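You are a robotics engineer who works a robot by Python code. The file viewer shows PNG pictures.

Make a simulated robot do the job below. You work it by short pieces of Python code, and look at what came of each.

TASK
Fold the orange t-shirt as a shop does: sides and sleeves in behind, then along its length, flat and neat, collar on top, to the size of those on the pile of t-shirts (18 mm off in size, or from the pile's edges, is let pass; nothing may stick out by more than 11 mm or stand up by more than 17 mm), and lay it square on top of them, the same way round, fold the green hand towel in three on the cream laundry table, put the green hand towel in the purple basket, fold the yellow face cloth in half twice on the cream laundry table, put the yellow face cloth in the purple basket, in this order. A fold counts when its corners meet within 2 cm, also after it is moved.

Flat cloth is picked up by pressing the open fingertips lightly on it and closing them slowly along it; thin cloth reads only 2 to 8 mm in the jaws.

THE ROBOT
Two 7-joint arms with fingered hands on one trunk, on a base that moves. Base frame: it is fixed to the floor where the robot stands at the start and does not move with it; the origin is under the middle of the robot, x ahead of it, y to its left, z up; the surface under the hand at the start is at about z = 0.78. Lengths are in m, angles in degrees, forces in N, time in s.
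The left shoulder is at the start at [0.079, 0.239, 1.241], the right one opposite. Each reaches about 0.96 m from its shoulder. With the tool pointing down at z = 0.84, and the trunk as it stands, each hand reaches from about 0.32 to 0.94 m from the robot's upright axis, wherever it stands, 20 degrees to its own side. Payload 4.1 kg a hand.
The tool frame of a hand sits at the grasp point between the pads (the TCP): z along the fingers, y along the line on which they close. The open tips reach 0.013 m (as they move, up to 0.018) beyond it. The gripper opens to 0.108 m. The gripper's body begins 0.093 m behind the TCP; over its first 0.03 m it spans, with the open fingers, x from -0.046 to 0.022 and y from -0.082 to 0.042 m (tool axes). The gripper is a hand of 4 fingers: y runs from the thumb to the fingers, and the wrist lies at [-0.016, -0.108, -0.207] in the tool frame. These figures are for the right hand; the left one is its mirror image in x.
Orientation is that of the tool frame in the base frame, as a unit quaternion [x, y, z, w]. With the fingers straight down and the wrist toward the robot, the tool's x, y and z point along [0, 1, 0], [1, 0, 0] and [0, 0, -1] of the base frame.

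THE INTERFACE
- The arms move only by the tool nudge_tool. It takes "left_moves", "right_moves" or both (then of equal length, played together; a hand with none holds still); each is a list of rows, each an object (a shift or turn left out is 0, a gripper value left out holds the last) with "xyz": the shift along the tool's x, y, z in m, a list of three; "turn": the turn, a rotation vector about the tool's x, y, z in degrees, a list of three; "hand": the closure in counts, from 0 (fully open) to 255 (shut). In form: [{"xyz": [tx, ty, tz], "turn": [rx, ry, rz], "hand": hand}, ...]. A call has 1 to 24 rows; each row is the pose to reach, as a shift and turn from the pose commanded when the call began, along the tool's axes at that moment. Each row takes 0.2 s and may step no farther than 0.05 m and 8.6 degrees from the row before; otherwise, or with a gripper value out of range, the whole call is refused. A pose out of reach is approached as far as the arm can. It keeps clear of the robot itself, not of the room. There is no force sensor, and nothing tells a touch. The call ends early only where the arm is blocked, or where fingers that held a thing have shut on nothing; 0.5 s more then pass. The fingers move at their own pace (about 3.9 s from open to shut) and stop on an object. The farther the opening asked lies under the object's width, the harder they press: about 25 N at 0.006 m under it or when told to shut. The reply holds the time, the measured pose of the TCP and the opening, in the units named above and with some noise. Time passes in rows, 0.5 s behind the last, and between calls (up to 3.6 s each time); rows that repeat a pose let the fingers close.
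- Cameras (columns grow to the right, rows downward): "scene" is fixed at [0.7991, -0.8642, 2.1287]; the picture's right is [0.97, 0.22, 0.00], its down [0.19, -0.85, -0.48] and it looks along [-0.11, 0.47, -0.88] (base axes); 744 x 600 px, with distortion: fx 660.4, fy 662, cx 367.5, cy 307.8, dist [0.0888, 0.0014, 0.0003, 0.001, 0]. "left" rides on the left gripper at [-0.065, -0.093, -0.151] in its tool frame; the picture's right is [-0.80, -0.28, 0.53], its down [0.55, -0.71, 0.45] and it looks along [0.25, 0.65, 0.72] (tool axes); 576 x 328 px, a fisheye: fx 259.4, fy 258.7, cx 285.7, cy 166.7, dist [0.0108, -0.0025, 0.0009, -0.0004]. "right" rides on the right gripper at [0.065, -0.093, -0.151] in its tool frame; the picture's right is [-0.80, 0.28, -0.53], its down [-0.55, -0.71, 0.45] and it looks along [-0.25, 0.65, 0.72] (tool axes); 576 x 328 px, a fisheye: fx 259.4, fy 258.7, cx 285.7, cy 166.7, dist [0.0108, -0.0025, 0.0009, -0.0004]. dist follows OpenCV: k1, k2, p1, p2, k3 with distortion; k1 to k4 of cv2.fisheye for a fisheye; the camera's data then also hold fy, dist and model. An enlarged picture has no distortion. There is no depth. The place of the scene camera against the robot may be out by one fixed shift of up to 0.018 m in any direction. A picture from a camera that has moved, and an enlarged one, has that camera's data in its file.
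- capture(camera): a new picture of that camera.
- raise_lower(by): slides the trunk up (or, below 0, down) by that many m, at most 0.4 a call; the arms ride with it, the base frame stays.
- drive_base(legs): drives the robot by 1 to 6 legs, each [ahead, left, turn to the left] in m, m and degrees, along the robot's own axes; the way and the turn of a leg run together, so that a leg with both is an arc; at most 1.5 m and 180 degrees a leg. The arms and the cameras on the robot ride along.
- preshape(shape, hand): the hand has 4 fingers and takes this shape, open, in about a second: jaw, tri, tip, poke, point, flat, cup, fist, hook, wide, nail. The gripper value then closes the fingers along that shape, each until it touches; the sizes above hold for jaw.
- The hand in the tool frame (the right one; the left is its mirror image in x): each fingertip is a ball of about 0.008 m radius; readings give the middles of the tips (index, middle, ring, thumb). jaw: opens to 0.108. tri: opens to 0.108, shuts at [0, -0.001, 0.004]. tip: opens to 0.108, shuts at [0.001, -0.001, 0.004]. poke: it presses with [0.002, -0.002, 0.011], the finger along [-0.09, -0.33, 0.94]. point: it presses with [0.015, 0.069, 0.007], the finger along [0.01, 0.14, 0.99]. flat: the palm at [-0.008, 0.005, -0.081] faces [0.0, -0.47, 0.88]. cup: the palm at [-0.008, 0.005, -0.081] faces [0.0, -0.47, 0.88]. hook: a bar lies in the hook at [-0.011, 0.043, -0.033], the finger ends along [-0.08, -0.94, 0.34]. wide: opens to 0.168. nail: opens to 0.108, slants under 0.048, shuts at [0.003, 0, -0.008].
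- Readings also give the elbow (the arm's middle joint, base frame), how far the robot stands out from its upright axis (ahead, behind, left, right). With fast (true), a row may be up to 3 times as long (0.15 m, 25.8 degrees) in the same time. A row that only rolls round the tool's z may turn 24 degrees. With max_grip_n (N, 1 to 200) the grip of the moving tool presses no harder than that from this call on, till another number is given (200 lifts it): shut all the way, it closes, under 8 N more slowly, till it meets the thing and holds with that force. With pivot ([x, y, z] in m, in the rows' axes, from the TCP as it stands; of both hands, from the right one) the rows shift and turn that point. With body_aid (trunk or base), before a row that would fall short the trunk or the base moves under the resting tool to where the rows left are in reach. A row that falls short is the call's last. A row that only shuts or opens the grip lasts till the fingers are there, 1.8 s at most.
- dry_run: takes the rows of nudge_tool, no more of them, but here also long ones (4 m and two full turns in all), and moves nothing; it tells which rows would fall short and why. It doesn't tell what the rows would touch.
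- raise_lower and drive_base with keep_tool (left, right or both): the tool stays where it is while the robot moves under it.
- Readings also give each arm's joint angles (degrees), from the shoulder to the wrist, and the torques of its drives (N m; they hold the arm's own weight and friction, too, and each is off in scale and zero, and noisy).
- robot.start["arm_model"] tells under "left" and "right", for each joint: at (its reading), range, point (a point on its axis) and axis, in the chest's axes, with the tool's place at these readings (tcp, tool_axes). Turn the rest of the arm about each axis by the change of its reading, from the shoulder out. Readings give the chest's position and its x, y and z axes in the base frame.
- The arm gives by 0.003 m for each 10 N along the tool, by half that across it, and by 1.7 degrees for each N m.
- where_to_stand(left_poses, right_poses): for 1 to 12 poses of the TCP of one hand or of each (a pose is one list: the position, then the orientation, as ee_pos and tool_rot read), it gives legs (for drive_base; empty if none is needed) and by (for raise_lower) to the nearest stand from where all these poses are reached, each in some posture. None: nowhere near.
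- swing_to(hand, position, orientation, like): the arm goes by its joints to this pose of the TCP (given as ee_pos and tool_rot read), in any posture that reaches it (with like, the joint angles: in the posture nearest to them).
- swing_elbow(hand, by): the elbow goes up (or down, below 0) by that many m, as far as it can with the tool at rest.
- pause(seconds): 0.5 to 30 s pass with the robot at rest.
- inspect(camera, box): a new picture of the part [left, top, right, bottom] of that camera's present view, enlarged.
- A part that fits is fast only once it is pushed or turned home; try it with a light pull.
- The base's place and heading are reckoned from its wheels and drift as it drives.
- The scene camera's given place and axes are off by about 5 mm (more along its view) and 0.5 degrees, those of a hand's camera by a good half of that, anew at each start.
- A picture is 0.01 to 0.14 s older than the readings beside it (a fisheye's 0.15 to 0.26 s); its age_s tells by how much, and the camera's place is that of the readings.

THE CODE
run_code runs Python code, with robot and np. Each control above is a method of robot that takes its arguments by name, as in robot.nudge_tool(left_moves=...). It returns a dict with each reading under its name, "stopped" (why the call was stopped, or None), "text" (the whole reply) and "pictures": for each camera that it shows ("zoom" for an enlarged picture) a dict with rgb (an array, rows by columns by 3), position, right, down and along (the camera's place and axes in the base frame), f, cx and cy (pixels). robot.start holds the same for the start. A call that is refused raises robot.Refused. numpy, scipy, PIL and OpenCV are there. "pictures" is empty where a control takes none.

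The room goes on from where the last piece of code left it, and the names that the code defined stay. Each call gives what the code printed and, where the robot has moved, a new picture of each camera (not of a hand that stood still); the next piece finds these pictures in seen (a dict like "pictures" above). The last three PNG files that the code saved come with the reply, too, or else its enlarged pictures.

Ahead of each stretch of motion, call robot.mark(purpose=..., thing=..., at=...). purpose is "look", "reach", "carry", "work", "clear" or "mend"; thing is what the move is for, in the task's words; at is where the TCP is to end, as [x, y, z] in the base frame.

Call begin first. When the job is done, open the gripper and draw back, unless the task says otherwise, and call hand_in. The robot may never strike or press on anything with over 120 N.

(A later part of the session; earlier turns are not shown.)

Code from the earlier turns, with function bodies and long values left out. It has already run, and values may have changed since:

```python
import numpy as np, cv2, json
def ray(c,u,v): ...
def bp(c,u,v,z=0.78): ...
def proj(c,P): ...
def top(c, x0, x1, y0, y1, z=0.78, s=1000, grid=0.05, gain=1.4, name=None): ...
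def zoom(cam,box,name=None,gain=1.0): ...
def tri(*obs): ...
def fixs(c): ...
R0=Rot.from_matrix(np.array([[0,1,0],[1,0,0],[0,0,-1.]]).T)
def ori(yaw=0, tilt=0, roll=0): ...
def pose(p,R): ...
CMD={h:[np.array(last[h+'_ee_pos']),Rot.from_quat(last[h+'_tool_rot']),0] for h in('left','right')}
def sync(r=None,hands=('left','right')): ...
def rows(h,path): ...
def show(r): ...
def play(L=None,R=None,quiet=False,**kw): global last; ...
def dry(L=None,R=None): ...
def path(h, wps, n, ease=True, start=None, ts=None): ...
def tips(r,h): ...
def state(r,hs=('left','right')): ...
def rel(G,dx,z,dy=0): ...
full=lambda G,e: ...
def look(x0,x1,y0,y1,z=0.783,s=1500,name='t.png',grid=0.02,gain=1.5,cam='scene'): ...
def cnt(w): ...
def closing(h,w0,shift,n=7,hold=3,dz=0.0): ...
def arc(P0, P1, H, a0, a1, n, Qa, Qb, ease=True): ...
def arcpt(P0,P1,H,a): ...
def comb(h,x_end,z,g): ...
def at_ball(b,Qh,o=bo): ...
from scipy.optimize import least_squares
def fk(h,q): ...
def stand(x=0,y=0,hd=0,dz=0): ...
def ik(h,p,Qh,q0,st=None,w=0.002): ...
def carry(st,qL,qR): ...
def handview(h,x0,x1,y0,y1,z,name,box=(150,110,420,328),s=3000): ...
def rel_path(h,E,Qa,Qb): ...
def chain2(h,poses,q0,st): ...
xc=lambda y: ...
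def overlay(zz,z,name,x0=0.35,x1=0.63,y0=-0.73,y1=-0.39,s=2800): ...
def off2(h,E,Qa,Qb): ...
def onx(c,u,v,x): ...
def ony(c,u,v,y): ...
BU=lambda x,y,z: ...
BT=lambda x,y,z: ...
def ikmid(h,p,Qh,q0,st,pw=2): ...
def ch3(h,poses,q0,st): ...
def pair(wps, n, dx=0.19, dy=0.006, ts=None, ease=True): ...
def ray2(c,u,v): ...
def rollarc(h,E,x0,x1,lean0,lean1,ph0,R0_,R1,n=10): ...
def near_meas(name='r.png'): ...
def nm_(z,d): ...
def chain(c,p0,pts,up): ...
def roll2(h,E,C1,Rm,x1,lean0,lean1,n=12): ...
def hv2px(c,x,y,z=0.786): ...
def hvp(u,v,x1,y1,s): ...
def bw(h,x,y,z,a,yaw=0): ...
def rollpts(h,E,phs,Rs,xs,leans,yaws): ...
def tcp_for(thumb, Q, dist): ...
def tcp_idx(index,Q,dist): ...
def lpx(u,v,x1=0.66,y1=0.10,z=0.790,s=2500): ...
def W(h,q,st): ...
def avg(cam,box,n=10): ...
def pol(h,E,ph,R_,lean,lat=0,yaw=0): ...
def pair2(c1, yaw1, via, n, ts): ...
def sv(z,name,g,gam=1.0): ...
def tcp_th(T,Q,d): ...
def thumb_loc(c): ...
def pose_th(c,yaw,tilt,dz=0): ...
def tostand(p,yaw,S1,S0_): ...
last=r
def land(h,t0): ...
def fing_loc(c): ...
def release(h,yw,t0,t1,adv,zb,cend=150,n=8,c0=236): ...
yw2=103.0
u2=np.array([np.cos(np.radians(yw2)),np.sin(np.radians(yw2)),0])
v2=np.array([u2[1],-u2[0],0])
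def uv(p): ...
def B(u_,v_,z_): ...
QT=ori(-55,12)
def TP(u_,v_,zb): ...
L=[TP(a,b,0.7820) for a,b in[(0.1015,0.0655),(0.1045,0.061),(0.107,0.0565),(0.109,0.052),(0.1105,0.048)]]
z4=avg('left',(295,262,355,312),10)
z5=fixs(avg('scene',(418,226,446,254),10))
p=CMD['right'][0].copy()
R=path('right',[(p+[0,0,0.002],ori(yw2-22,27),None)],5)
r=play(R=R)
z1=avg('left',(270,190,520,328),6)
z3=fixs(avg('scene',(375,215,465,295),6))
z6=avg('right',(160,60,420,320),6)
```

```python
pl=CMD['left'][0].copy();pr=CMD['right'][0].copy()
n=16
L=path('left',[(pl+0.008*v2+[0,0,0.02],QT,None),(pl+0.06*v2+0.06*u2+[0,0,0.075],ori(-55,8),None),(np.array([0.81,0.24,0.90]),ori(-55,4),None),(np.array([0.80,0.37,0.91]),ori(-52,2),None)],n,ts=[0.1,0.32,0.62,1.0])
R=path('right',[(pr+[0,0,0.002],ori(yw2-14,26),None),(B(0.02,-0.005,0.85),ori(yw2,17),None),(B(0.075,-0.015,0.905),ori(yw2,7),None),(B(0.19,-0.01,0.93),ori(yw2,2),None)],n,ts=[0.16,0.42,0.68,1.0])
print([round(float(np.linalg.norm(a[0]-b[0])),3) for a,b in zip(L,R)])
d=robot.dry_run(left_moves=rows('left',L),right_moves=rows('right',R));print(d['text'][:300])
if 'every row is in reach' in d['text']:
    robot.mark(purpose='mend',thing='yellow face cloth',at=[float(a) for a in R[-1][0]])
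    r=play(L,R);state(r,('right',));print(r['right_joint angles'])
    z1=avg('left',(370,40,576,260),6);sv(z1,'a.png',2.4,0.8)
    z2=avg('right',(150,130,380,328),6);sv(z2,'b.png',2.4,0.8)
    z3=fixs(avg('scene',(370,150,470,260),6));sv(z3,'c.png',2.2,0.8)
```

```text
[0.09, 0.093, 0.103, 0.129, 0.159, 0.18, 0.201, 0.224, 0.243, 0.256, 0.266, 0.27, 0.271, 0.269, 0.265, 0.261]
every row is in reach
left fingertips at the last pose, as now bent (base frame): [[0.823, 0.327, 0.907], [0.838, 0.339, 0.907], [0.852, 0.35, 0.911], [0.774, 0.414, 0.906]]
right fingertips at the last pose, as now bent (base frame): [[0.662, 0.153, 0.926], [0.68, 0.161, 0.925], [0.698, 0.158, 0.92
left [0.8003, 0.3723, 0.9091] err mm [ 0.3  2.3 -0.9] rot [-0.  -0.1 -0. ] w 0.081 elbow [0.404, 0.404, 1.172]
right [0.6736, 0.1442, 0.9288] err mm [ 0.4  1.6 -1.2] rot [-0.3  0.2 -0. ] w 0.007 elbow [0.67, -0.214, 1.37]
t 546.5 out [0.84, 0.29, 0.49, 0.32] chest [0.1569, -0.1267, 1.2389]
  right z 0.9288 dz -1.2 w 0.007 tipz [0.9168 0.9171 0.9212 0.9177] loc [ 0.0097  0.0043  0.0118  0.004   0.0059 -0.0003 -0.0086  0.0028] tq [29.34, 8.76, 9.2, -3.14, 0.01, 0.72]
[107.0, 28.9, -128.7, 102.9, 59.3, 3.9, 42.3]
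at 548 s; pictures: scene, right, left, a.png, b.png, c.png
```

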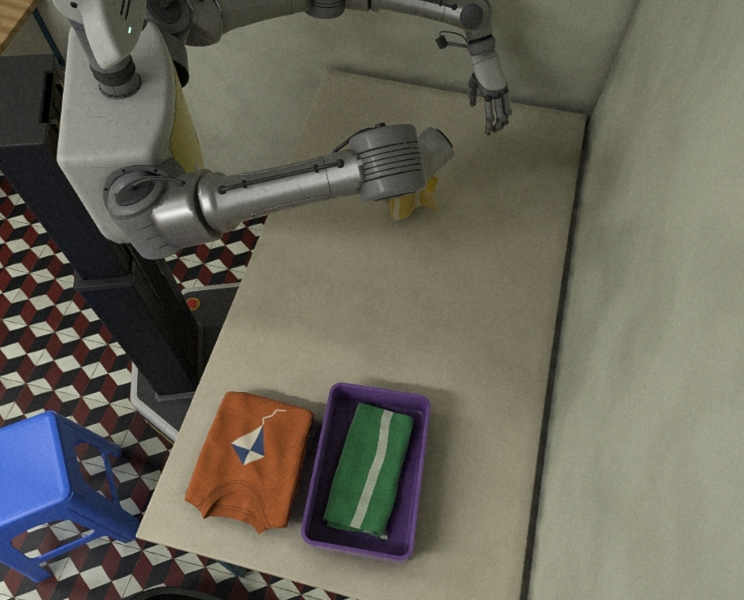

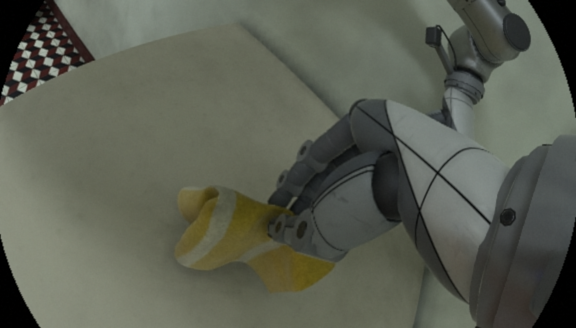

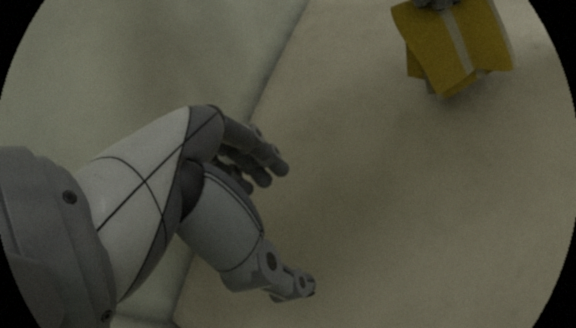

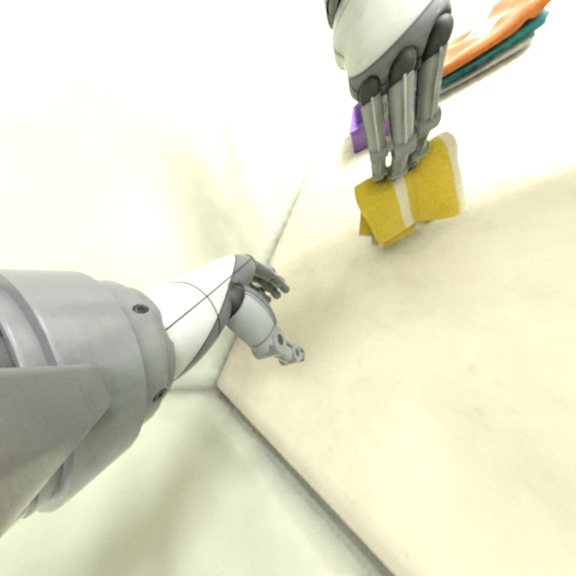

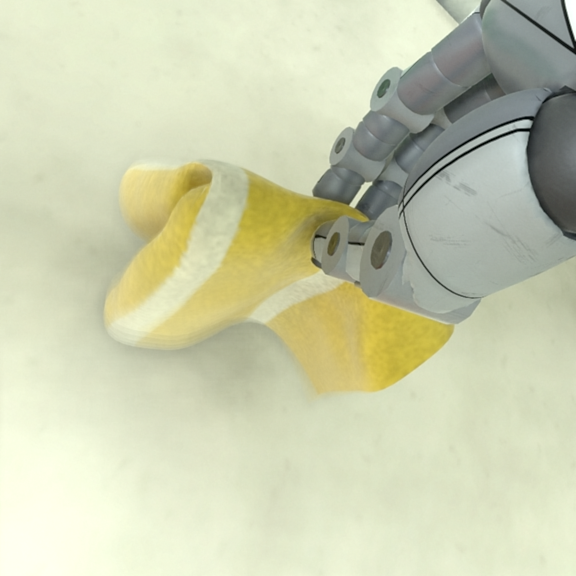

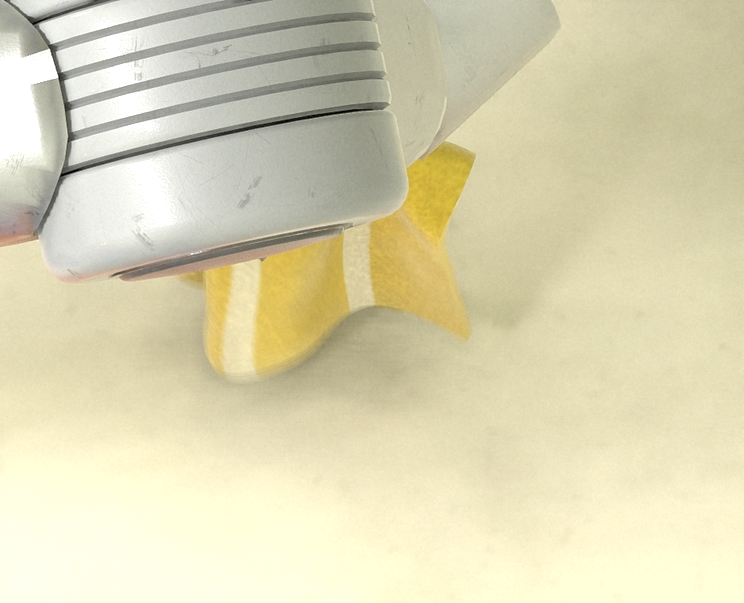

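```python
z1=avg('left',(380,0,530,110),6);sv(z1,'a.png',2.4,0.8)
z2=avg('right',(165,170,345,305),4);sv(z2,'b.png',2.4,0.8)
print(last['right_fingertips'])
```

```text
[[0.0087, 0.0097, 0.0043], [-0.01, 0.0118, 0.004], [-0.0273, 0.0059, -0.0003], [0.0015, -0.0086, 0.0028]]
at 548 s; pictures: a.png, b.png
```

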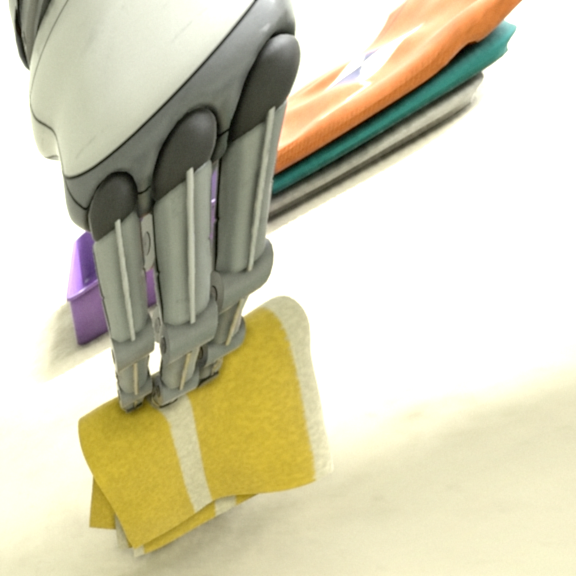

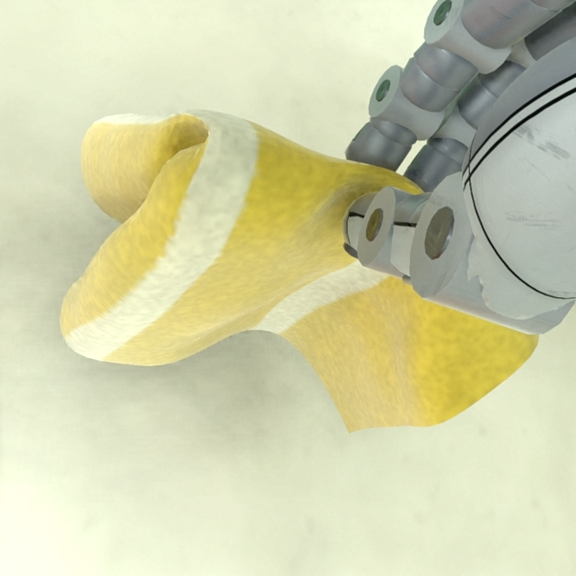

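```python
P0=np.array(last['right_ee_pos'])
z1=avg('left',(385,0,525,110),8);sv(z1,'a.png',2.2,0.8)
z2=avg('right',(165,170,345,305),6);sv(z2,'b.png',2.4,0.8)
z3=fixs(avg('scene',(380,165,450,235),6));sv(z3,'c.png',2.2,0.8)
```

```text
at 548 s; pictures: a.png, b.png, c.png
```

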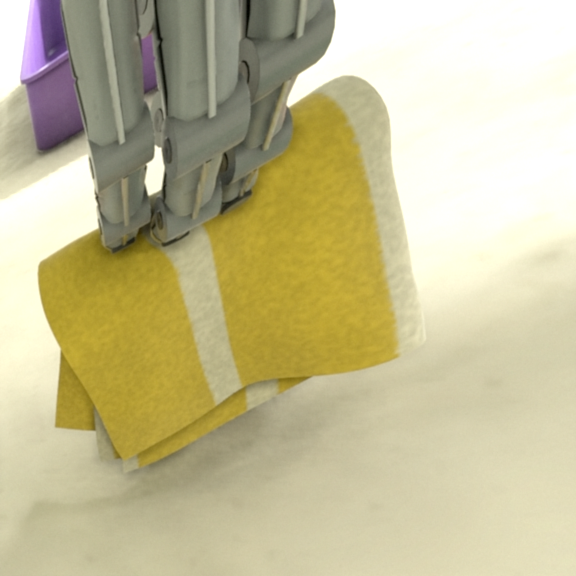

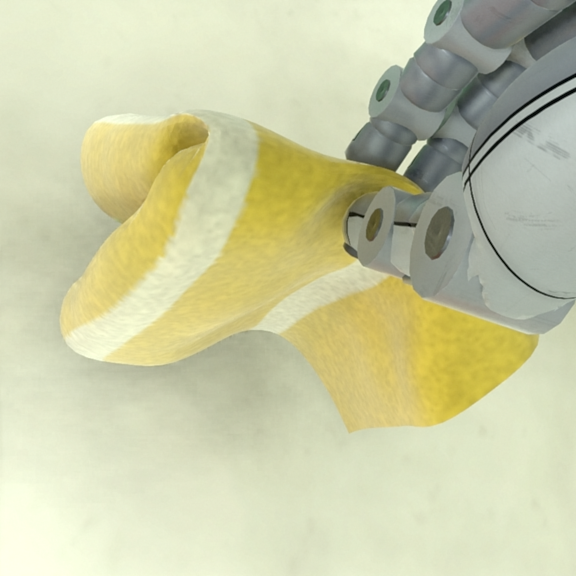

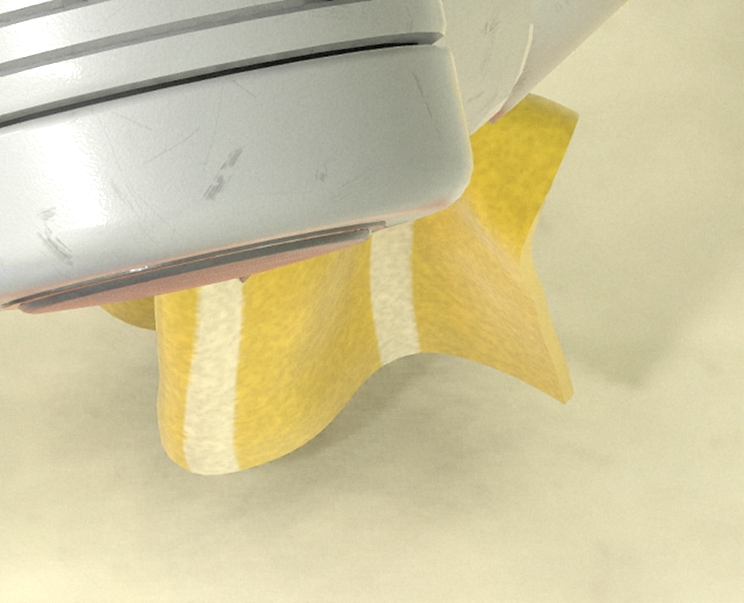

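```python
for nm,o in {'T_R':((z1,56,427),(z2,352,432),(z3,569,402)),'neartube':((z2,75,352),(z3,190,470)),'stripe':((z2,258,329),(z3,383,364)),'fartube':((z1,425,340),(z2,84,160)),'crestfree':((z1,40,266),(z2,537,340),(z3,578,115)),'cresttube':((z1,365,82),(z2,205,115))}.items():
    p,e=tri(*o);print(nm,uv(p),np.round(e,4))
for nm,(a,b) in {'T_L':(121,459),'B_L':(126,471),'B_R':(100,459),'far stripe':(216,403)}.items():
    print(nm,[uv(bp(z1,a,b,zz)).tolist() for zz in(0.795,0.805,0.815)])
```

```text
T_R [-0.02   0.068  0.812] [0.0011 0.0005 0.0012]
neartube [-0.035 -0.039  0.802] [0.0022 0.0022]
stripe [-0.004  0.016  0.811] [0.0018 0.0018]
fartube [ 0.019 -0.074  0.82 ] [0.0035 0.0035]
crestfree [-0.008  0.06   0.922] [0.0005 0.0011 0.0012]
cresttube [-0.006 -0.049  0.925] [0.0024 0.0024]
T_L [[0.01, 0.039, 0.795], [0.02, 0.04, 0.805], [0.029, 0.042, 0.815]]
B_L [[0.021, 0.039, 0.795], [0.03, 0.04, 0.805], [0.039, 0.041, 0.815]]
B_R [[0.005, 0.049, 0.795], [0.014, 0.05, 0.805], [0.024, 0.051, 0.815]]
far stripe [[-0.01, -0.013, 0.795], [0.0, -0.01, 0.805], [0.011, -0.007, 0.815]]
at 548 s; pictures: none, as the robot has not moved
```

```python
p=CMD['right'][0].copy();pa=p-0.16*u2
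R=path('right',[(np.r_[pa[:2],0.926],ori(yw2,2),None)],8)
wp=[(0.02,0.908,2),(0.05,0.895,2),(0.085,0.882,1),(0.115,0.866,-2)]
R+=path('right',[(np.r_[(pa+s*u2)[:2],zz],ori(yw2,t),None) for s,zz,t in wp],10,start=[R[-1][0],R[-1][1],255])
d=robot.dry_run(right_moves=rows('right',R));print(d['text'][:300])
if 'every row is in reach' in d['text']:
    robot.mark(purpose='mend',thing='yellow face cloth',at=[float(a) for a in R[-1][0]])
    r=play(R=R);state(r,('right',));print(r['right_joint angles'])
    z1=avg('left',(385,0,505,95),6);sv(z1,'a.png',2.4,0.8)
    z2=avg('right',(150,170,380,328),6);sv(z2,'b.png',2.4,0.8)
    z3=fixs(avg('scene',(370,190,470,290),6));sv(z3,'c.png',2.2,0.8)
```

```text
every row is in reach
right fingertips at the last pose, as now bent (base frame): [[0.674, 0.107, 0.861], [0.691, 0.113, 0.861], [0.709, 0.112, 0.865], [0.685, 0.092, 0.863]]
left [0.7998, 0.3725, 0.9089] err mm [-0.2  2.5 -1.1] rot [-0.  -0.1 -0. ] w 0.081 elbow [0.403, 0.405, 1.172]
right [0.6832, 0.1003, 0.8647] err mm [-0.1  1.6 -1.3] rot [-0.3 -0.3  0.1] w 0.007 elbow [0.686, -0.234, 1.325]
t 552.0 out [0.84, 0.29, 0.49, 0.35] chest [0.1569, -0.1267, 1.2391]
  right z 0.8647 dz -1.3 w 0.007 tipz [0.852  0.8523 0.8569 0.8542] loc [ 0.0097  0.0043  0.0118  0.004   0.0059 -0.0003 -0.0086  0.0028] tq [29.5, 8.23, 9.33, -1.91, -0.1, 0.53]
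[99.7, 30.3, -128.8, 102.5, 58.2, -0.7, 36.5]
at 552 s; pictures: scene, right, a.png, b.png, c.png
```

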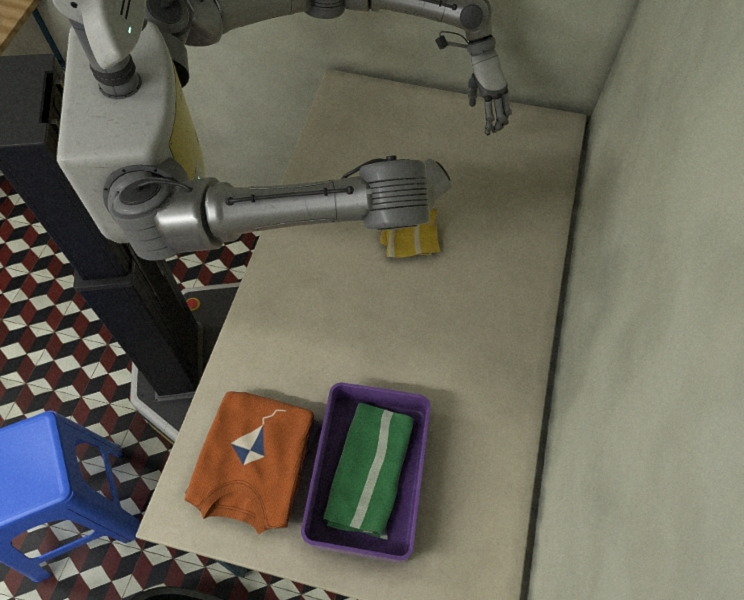

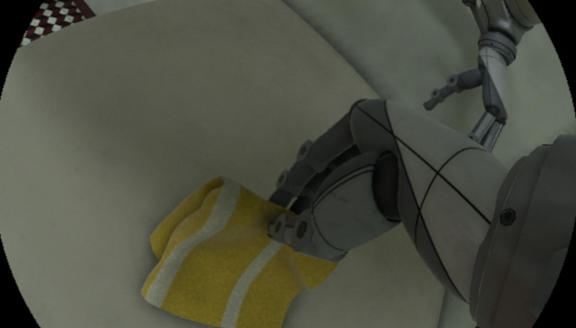

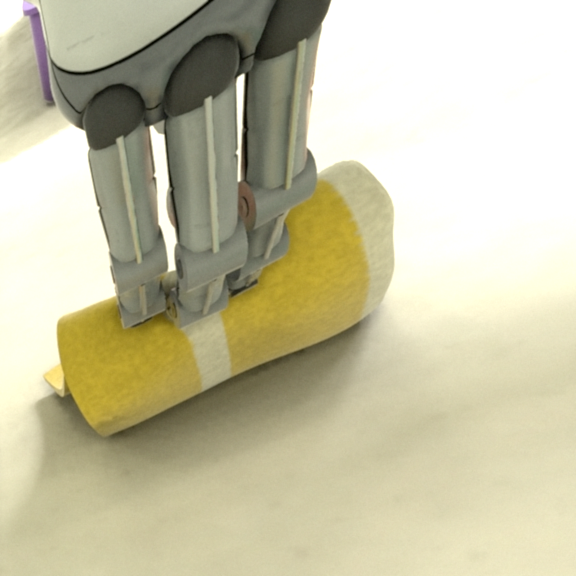

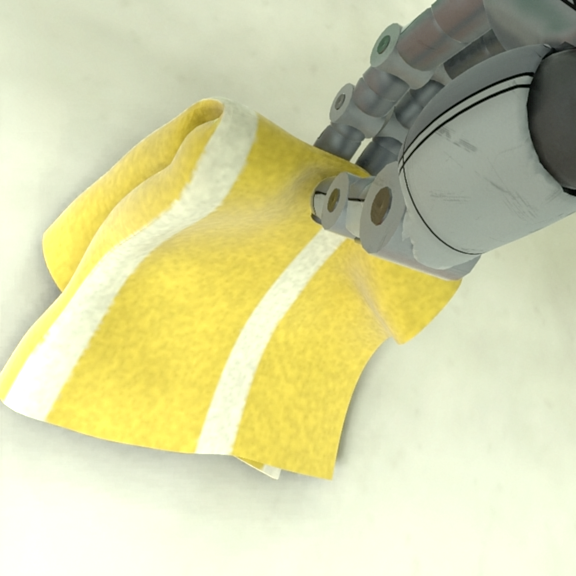

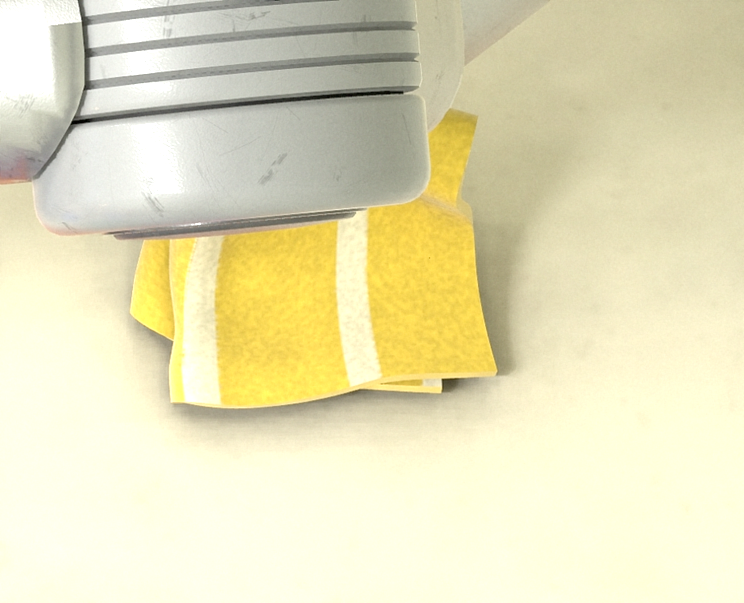

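```python
P0=np.array(last['right_ee_pos'])
for nm,o in {'T_R':((z2,333,479),(z3,496,375)),'B_R':((z2,279,478),(z3,441,392)),'toptube':((z2,2,402),(z3,172,402)),'bottube':((z2,44,243),(z3,131,314)),'crestfree':((z1,60,320),(z2,460,281),(z3,477,116)),'cresttube':((z1,355,162),(z2,218,99))}.items():
    p,e=tri(*o);print(nm,uv(p),np.round(e,4))
print('bot free bend',[uv(bp(z1,104,436,zz)).tolist() for zz in(0.782,0.79,0.80)])
print('bot tube bend',[uv(bp(z1,370,312,zz)).tolist() for zz in(0.782,0.79,0.80)])
print('tip',[uv(bp(z1,43,375,zz)).tolist() for zz in(0.785,0.795,0.805)])
z4=avg('left',(392,50,432,90),10);sv(z4,'a.png',2.6,0.8)
z5=fixs(avg('scene',(405,235,450,268),10));sv(z5,'b.png',2.4,0.8)
```

```text
T_R [-0.078  0.071  0.791] [0.0015 0.0015]
B_R [-0.085  0.049  0.788] [0.0015 0.0015]
toptube [-0.094 -0.057  0.794] [0.0026 0.0026]
bottube [-0.047 -0.074  0.786] [0.0011 0.0011]
crestfree [-0.009  0.059  0.864] [0.0002 0.0013 0.0013]
cresttube [-0.005 -0.049  0.872] [0.0047 0.0047]
bot free bend [[-0.013, 0.049, 0.782], [-0.004, 0.05, 0.79], [0.008, 0.051, 0.8]]
bot tube bend [[-0.03, -0.068, 0.782], [-0.02, -0.064, 0.79], [-0.008, -0.059, 0.8]]
tip [[-0.086, 0.071, 0.785], [-0.072, 0.071, 0.795], [-0.058, 0.071, 0.805]]
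at 552 s; pictures: a.png, b.png
```

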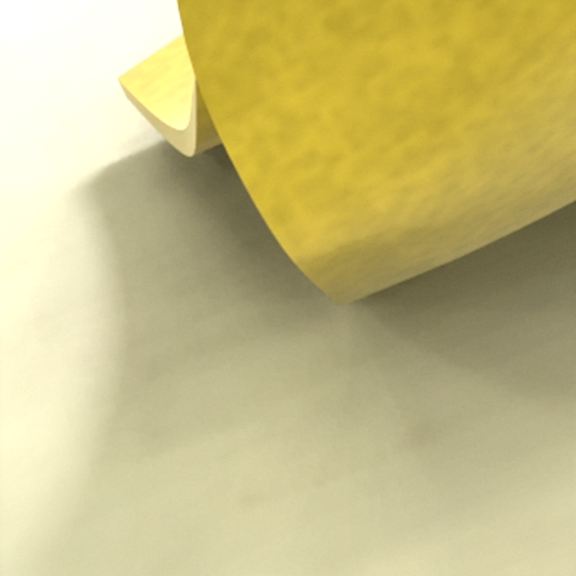

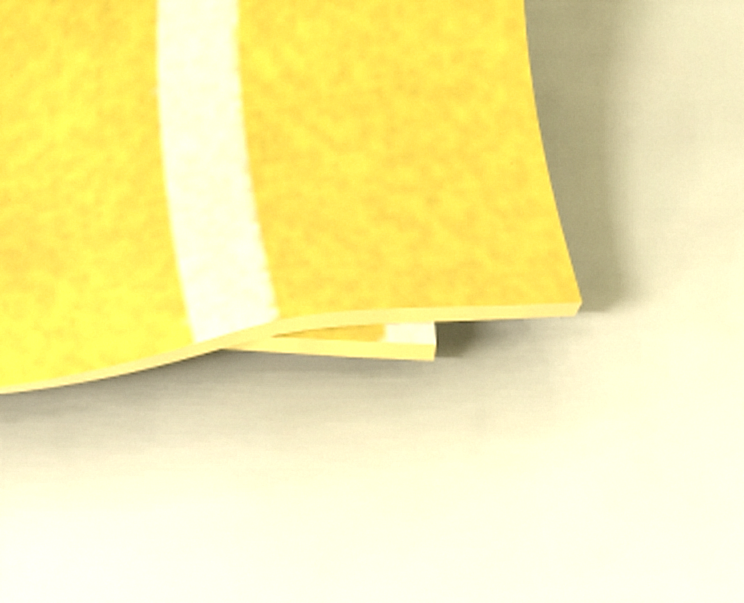

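```python
p=CMD['right'][0].copy()
wp=[(0.035,0.847,-10),(0.07,0.824,-19),(0.10,0.811,-25),(0.12,0.809,-26)]
R=path('right',[(np.r_[(p+s*u2)[:2],zz],ori(yw2,t),None) for s,zz,t in wp],10)
d=robot.dry_run(right_moves=rows('right',R));print(d['text'][:300])
if 'every row is in reach' in d['text']:
    robot.mark(purpose='work',thing='yellow face cloth',at=[float(a) for a in R[-1][0]])
    r=play(R=R);state(r,('right',));print(r['right_joint angles'])
    z1=avg('left',(410,20,560,150),6);sv(z1,'a.png',2.4,0.8)
    z2=avg('right',(150,170,380,328),6);sv(z2,'b.png',2.4,0.8)
    z3=fixs(avg('scene',(370,160,470,260),6));sv(z3,'c.png',2.2,0.8)
```

```text
every row is in reach
right fingertips at the last pose, as now bent (base frame): [[0.648, 0.222, 0.8], [0.665, 0.228, 0.799], [0.682, 0.228, 0.805], [0.658, 0.208, 0.81]]
left [0.7996, 0.3726, 0.9089] err mm [-0.4  2.6 -1.1] rot [-0.  -0.1 -0. ] w 0.081 elbow [0.403, 0.405, 1.172]
right [0.6574, 0.2175, 0.8075] err mm [ 1.1  1.8 -1.5] rot [-0.1  0.1 -0.2] w 0.0067 elbow [0.585, -0.044, 1.248]
t 555.3 out [0.84, 0.29, 0.5, 0.32] chest [0.1564, -0.1256, 1.2385]
  right z 0.8075 dz -1.5 w 0.0067 tipz [0.7929 0.7907 0.7971 0.8006] loc [ 0.0098  0.0026  0.0118  0.004   0.0059 -0.0003 -0.0073  0.0023] tq [29.92, 9.56, 4.39, -6.03, 0.84, -0.5]
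[100.0, -5.3, -145.4, 49.5, -9.1, 37.1, 128.1]
at 555 s; pictures: scene, right, a.png, b.png, c.png
```

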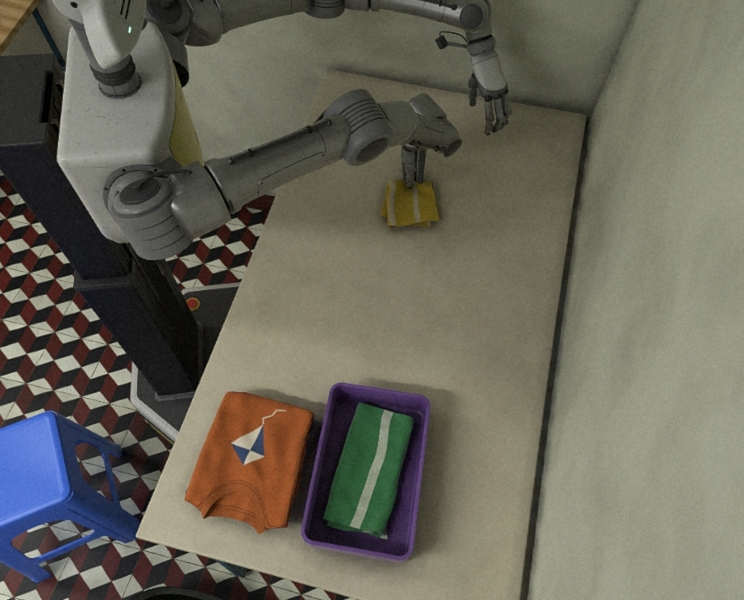

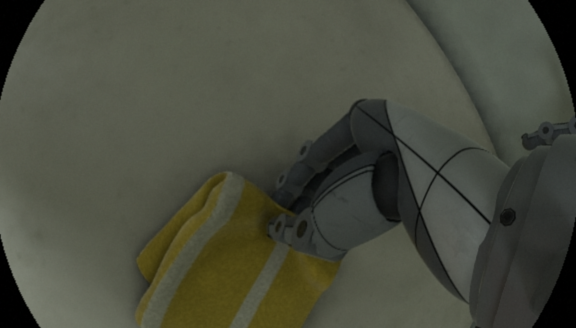

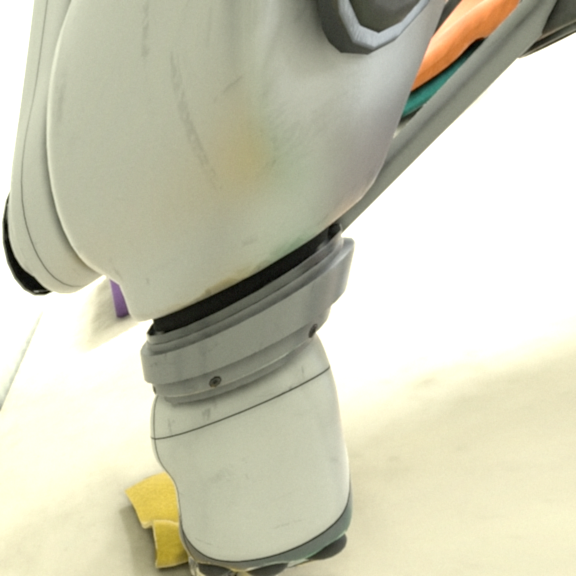

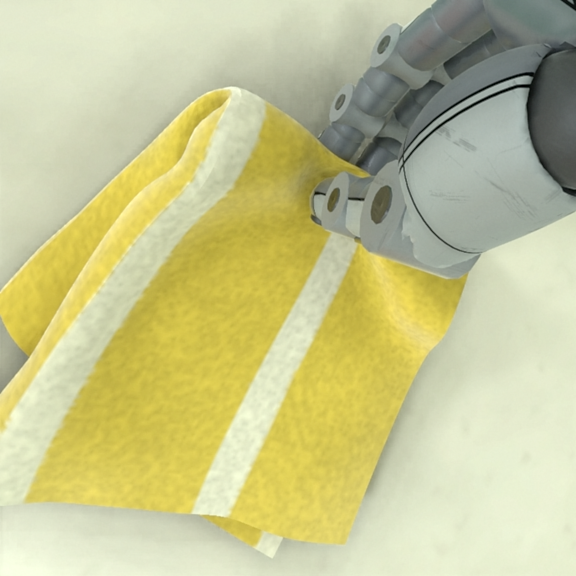

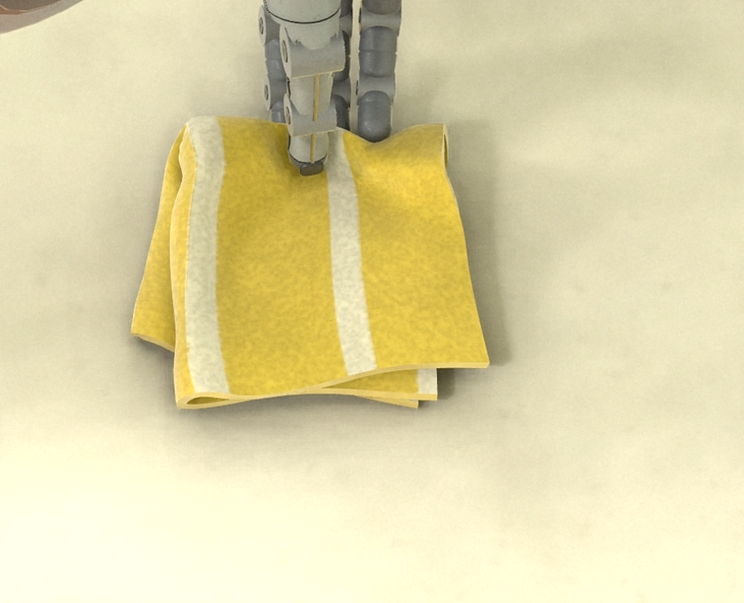

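```python
P0=np.array(last['right_ee_pos'])
z5=fixs(avg('scene',(412,210,446,236),12));sv(z5,'a.png',2.4,0.8)
z2b=avg('right',(120,240,300,328),6);sv(z2b,'b.png',2.4,0.8)
for nm,o in {'T_R':((z2,346,544),(z3,489,364)),'B_R':((z2,272,558),(z3,437,397)),'crestfree':((z2,467,277),(z3,445,124)),'cresttube':((z2,228,87),(z3,190,118))}.items():
    p,e=tri(*o);print(nm,uv(p),np.round(e,4))
print('low',uv(bp(z3,418,406,0.782)),'bottube',uv(bp(z3,131,333,0.785)),'toptube',uv(bp(z3,177,405,0.789)))
```

```text
T_R [-0.108  0.071  0.795] [0.0008 0.0008]
B_R [-0.122  0.049  0.791] [0.0006 0.0006]
crestfree [-0.007  0.054  0.822] [0.0015 0.0015]
cresttube [ 0.005 -0.051  0.813] [0.0012 0.0012]
low [-0.12   0.042  0.782] bottube [-0.085 -0.076  0.785] toptube [-0.125 -0.057  0.789]
at 555 s; pictures: a.png, b.png
```

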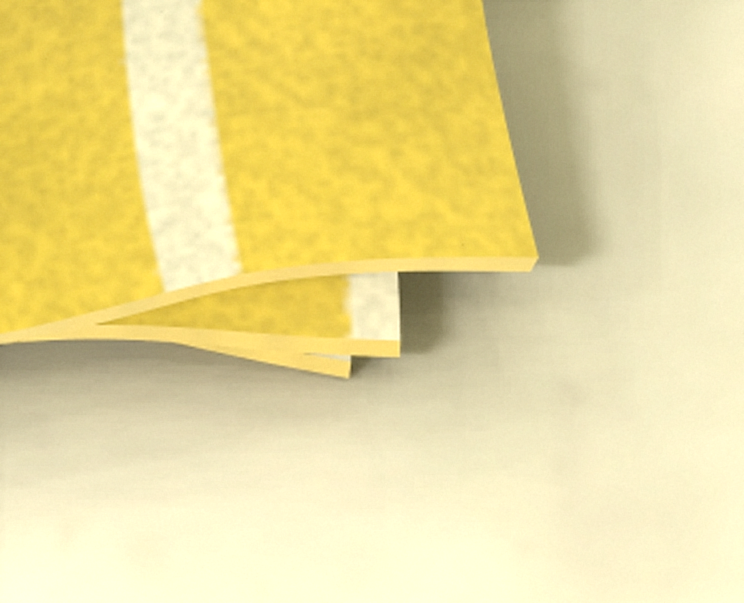

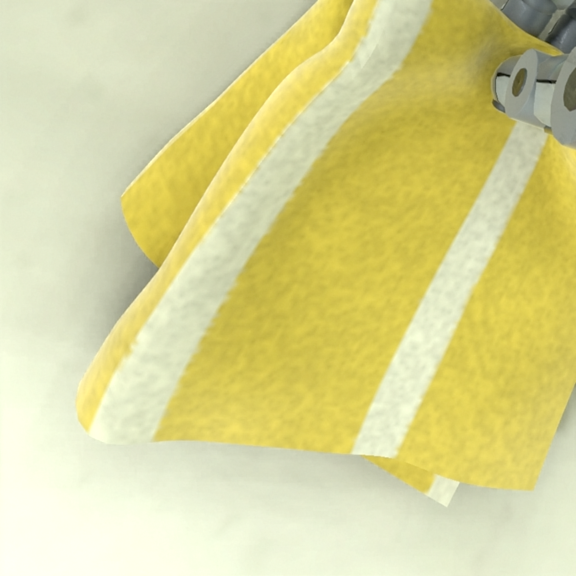

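```python
p=CMD['right'][0].copy();Q0=CMD['right'][1];c0=244;cend=150;n=9
b0=p+Q0.apply(thumb_loc(c0));R=[]
for i in range(1,n+1):
    f=i/n;c=c0+(cend-c0)*f;Q=ori(yw2,-26+27*min(1,f*1.35));cl=c0+(cend-c0)*max(0,(i-0.5)/n)
    b=b0+0.004*f*u2+[0,0,0.002*f]
    R.append((b-Q.apply(thumb_loc(cl)),Q,c))
print([round(float((q[0]+q[1].apply(fing_loc(q[2])))[2]-0.008),4) for q in R])
pe,Qe,_=R[-1]
R+=[(pe+[0,0,0.004]+0.003*u2,Qe,None),(pe+[0,0,0.02]+0.004*u2,Qe,None)]
R+=path('right',[(pe+[0,0,0.06]-0.02*u2,Qe,None),(B(-0.22,0.085,0.89),ori(yw2,5),None)],9,start=[R[-1][0],Qe,150])
d=robot.dry_run(right_moves=rows('right',R));print(d['text'][:300])
if 'every row is in reach' in d['text']:
    robot.mark(purpose='clear',thing='yellow face cloth',at=[float(a) for a in R[-1][0]])
    r=play(R=R);state(r,('right',));print(r['right_joint angles'])
    z1=avg('left',(410,20,560,150),6);sv(z1,'a.png',2.4,0.8)
    z2=avg('right',(160,30,360,200),6);sv(z2,'b.png',2.4,0.8)
    z3=fixs(avg('scene',(370,160,470,245),6));sv(z3,'c.png',2.2,0.8)
```

```text
[0.7932, 0.7937, 0.7948, 0.7966, 0.799, 0.802, 0.8044, 0.8047, 0.8049]
every row is in reach
right fingertips at the last pose, as now bent (base frame): [[0.78, 0.031, 0.887], [0.797, 0.037, 0.886], [0.815, 0.035, 0.89], [0.791, 0.015, 0.885]]
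left [0.8, 0.3718, 0.9092] err mm [ 0.   1.8 -0.8] rot [ 0.1 -0.   0.1] w 0.081 elbow [0.403, 0.405, 1.173]
right [0.7906, 0.0227, 0.889] err mm [ 0.9  0.4 -1. ] rot [-0.1 -0.2  0.1] w 0.0413 elbow [0.696, -0.37, 1.234]
t 560.4 out [0.84, 0.29, 0.49, 0.5] chest [0.1572, -0.1275, 1.2405]
  right z 0.889 dz -1.0 w 0.0413 tipz [0.8786 0.8786 0.8836 0.875 ] loc [ 0.0298  0.0049  0.0297  0.0049  0.0308  0.0001 -0.0291  0.0036] tq [31.84, 8.19, 11.56, -1.66, 0.97, -0.21]
[79.0, 46.6, -105.9, 76.6, -27.5, 32.0, 98.2]
at 560 s; pictures: scene, right, a.png, b.png, c.png
```

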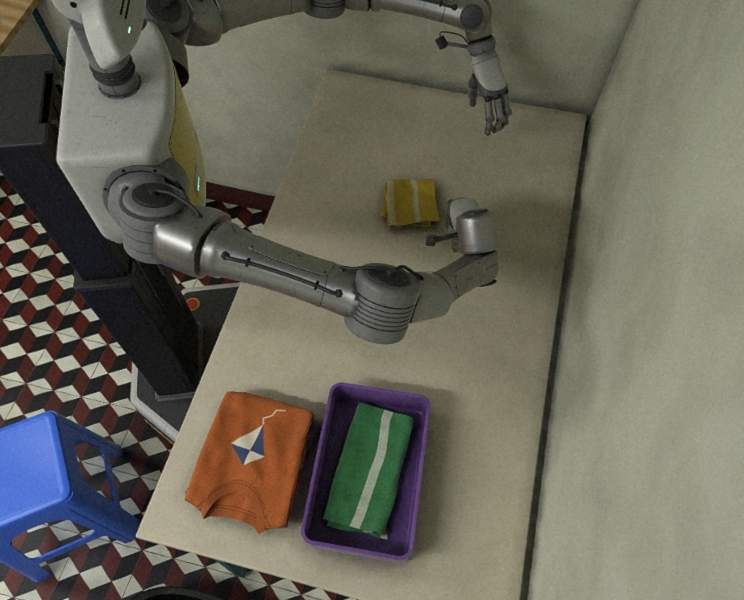

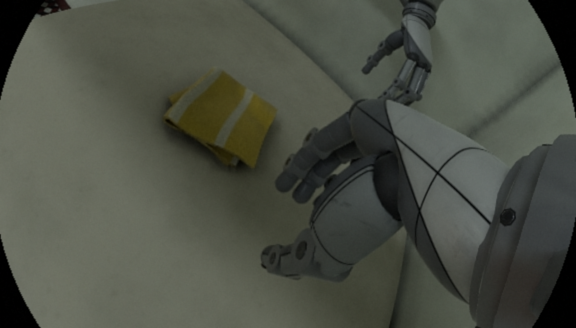

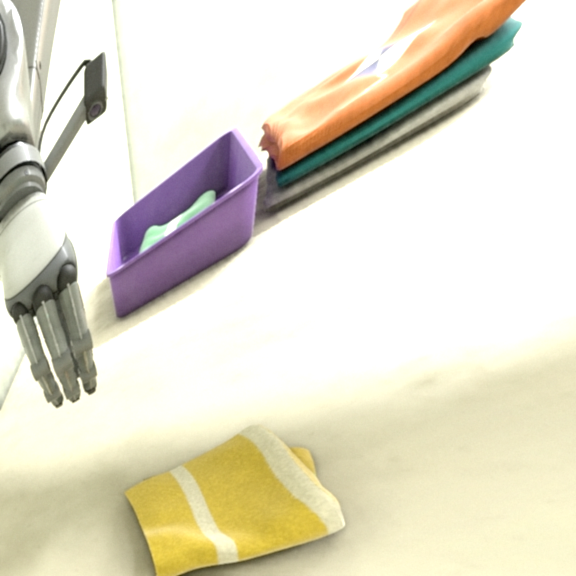

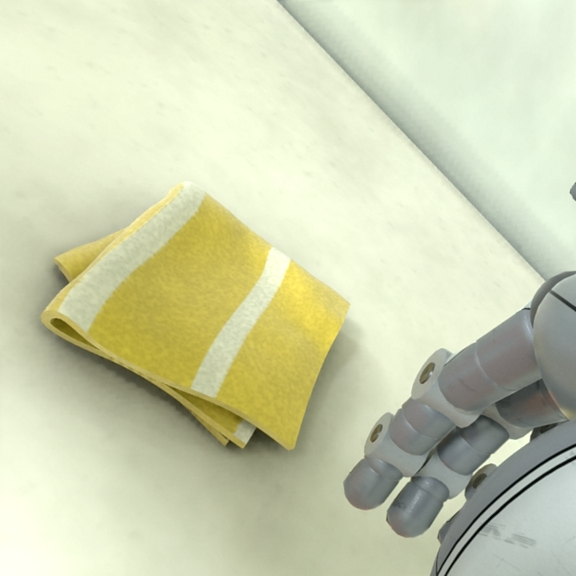

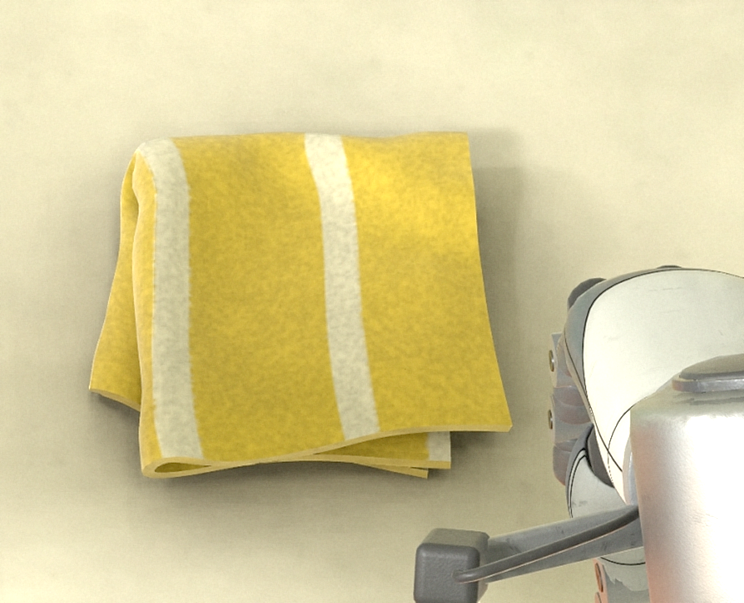

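```python
for nm,o in {'T_R':((z2,293,449),(z3,511,429),(z1,123,493)),'B_R':((z2,242,447),(z3,450,466)),'B_L':((z2,226,445),(z3,428,476)),'crestfree':((z2,350,304),(z3,469,133)),'cresttube':((z2,186,182),(z3,140,145),(z1,345,522)),'toptube':((z2,42,319),(z3,141,472),(z1,252,427)),'bottube':((z2,54,259),(z3,89,389),(z1,308,449)),'stripe end':((z2,192,389),(z3,344,441),(z1,183,466)),'stripe crest':((z2,273,247),(z3,305,134))}.items():
    p,e=tri(*o);print(nm,uv(p),np.round(e,4))
z4=avg('right',(205,130,275,180),10);sv(z4,'a.png',2.8,0.8)
z5=avg('left',(405,95,525,185),8);sv(z5,'b.png',2.2,0.8)
z=look(0.57,0.78,0.05,0.27,z=0.79,s=3600,name='c.png',gain=1.9)
```

```text
T_R [-0.107  0.073  0.793] [0.0009 0.0013 0.0019]
B_R [-0.122  0.049  0.791] [0.0002 0.0002]
B_L [-0.124  0.042  0.788] [0.0001 0.0001]
crestfree [0.015 0.062 0.804] [0. 0.]
cresttube [ 0.011 -0.056  0.804] [0.0018 0.001  0.002 ]
toptube [-0.129 -0.053  0.797] [0.0015 0.0051 0.0063]
bottube [-0.085 -0.074  0.787] [0.0011 0.0015 0.0019]
stripe end [-0.113  0.014  0.795] [0.001  0.0012 0.0004]
stripe crest [0.016 0.003 0.803] [0.0003 0.0003]
at 560 s; pictures: a.png, b.png, c.png
```

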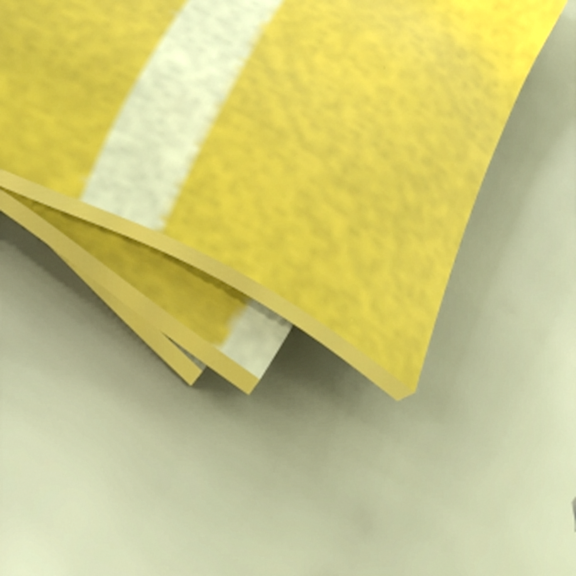

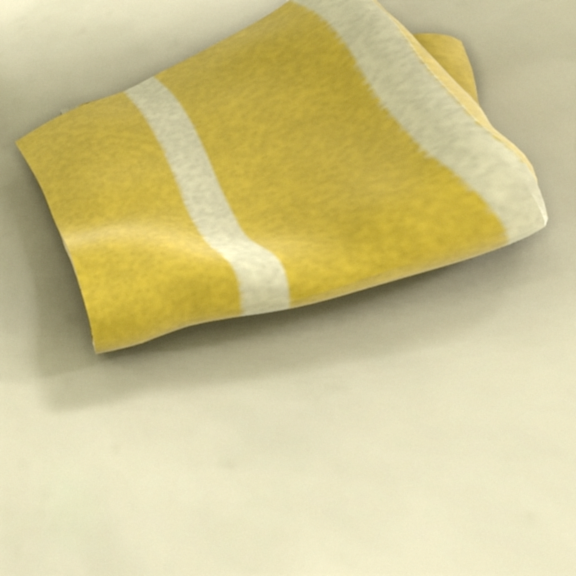

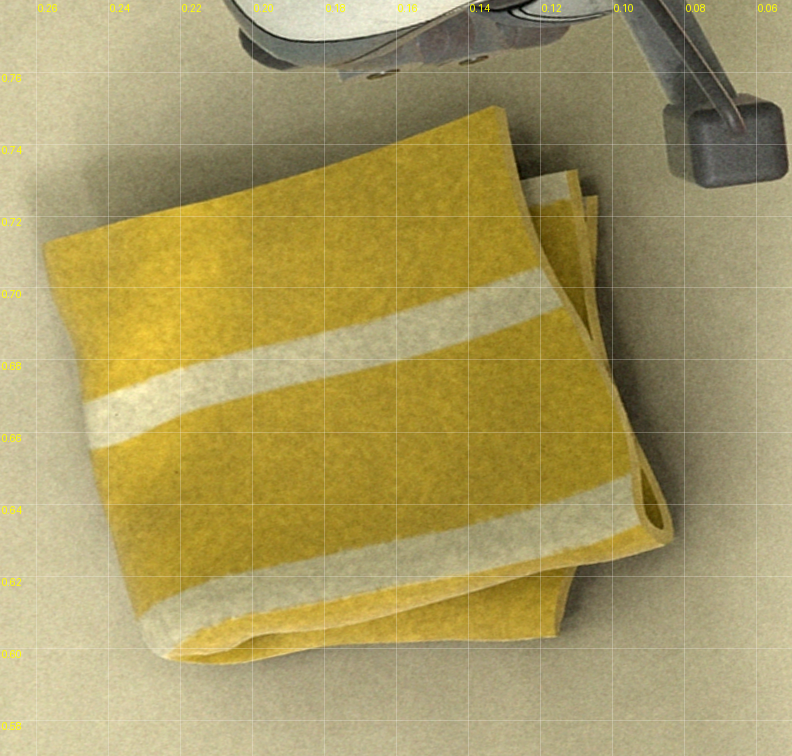

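```python
robot.mark(purpose='mend',thing='yellow face cloth',at=[float(a) for a in B(-0.10,-0.06,0.80)])
r=robot.preshape(shape='tip',hand='left');last=r;CMD['left'][2]=0
print(r['left_fingertips'],r['left_grip_width'],r['left_shape'])
```

```text
[[0.0001, 0.061, 0.003], [0.0088, -0.0044, -0.045], [0.0268, -0.0089, -0.0544], [0.007, -0.0606, 0.0025]] 0.1059 tip
at 561 s; pictures: scene, left
```

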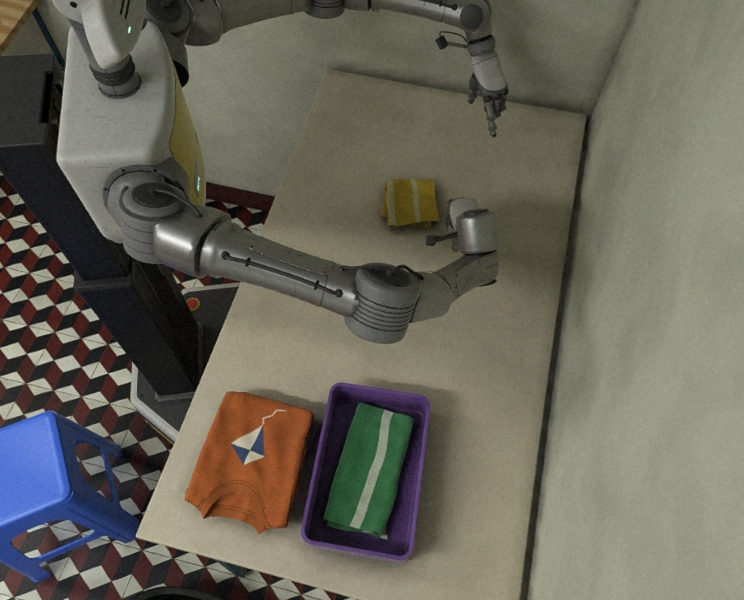

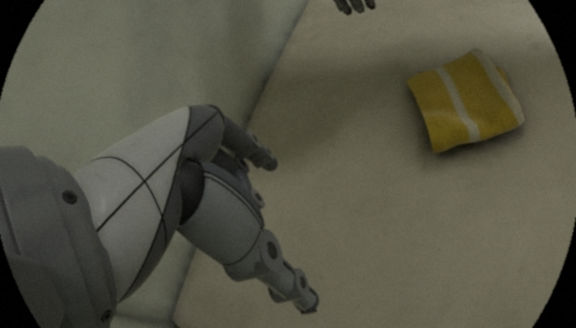

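```python
def tipl(c):
    f=(255-c)/255
    return np.array([0.0,0.0075+0.0535*f,0.004-0.001*f]),np.array([-0.001+0.008*f,-0.009-0.0516*f,0.003-0.0005*f])
def two(A,Bq,TI=tipl,roll=0):
    # pose and count that put the thumb ball at A and the finger ball at Bq
    d=np.linalg.norm(Bq-A);cs=np.linspace(0,255,511);c=cs[np.argmin([abs(np.linalg.norm(TI(k)[0]-TI(k)[1])-d) for k in cs])]
    fi,th=TI(c)
    def f(x):return ori(x[0],x[1],roll).apply(fi-th)/np.linalg.norm(fi-th)-(Bq-A)/d
    e=Bq-A;s=least_squares(f,[np.degrees(np.arctan2(e[1],e[0])),0]);Q=ori(s.x[0],s.x[1],roll)
    return A-Q.apply(th),Q,c
A0=B(-0.080,-0.0705,0.7875+0.008);B0=B(-0.122,-0.049,0.7875+0.008)
pS,QS,cS=two(A0,B0);print(pS,(QS*R0.inv()).as_euler('ZXY',degrees=True),cS)
L=path('left',[(pS+[0.02,0.05,0.075],QS,cS),(pS+[0,0,0.035],QS,cS)],15)
d=robot.dry_run(left_moves=rows('left',L));print(d['text'][:100])
if 'every row is in reach' in d['text']:
    r=play(L=L);state(r,('left',));print(r['left_fingertips']);print([uv(t) for t in tips(r,'left')])
    zl=handview('left',0.56,0.72,0.04,0.20,0.788,'a.png',box=(220,130,420,328),s=5000)
    z1=avg('left',(230,150,430,328),6);sv(z1,'b.png',2.4,0.8)
```

```text
[0.6217 0.1049 0.7988] [-48.2695  -0.      -1.0363] 180.5
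every row is in reach
left fingertips at the last pose, as now bent (base frame): [[0.663, 0.061, 0.
left [0.6223, 0.1064, 0.834] err mm [0.6 1.5 0.2] rot [-0.1 -0.3 -0. ] w 0.0301 elbow [0.309, 0.434, 1.086]
right [0.7905, 0.0231, 0.8891] err mm [ 0.8  0.8 -0.9] rot [-0.1 -0.2  0.1] w 0.0413 elbow [0.697, -0.369, 1.233]
t 565.4 out [0.71, 0.29, 0.54, 0.5] chest [0.1564, -0.1281, 1.2391]
  left z 0.834 dz 0.2 w 0.0301 tipz [0.8217 0.8761 0.8845 0.8221] loc [ 0.0232  0.0048 -0.0041 -0.0502 -0.0077 -0.0586 -0.0238  0.0034] tq [19.39, 7.94, 8.1, 3.23, -0.85, 0.93]
[[0.0004, 0.0232, 0.0048], [0.0086, -0.0041, -0.0502], [0.0269, -0.0077, -0.0586], [0.0025, -0.0238, 0.0034]]
[array([-0.121, -0.048,  0.83 ]), array([-0.092, -0.054,  0.884]), array([-0.08 , -0.04 ,  0.892]), array([-0.078, -0.068,  0.83 ])]
at 565 s; pictures: scene, left, a.png, b.png
```

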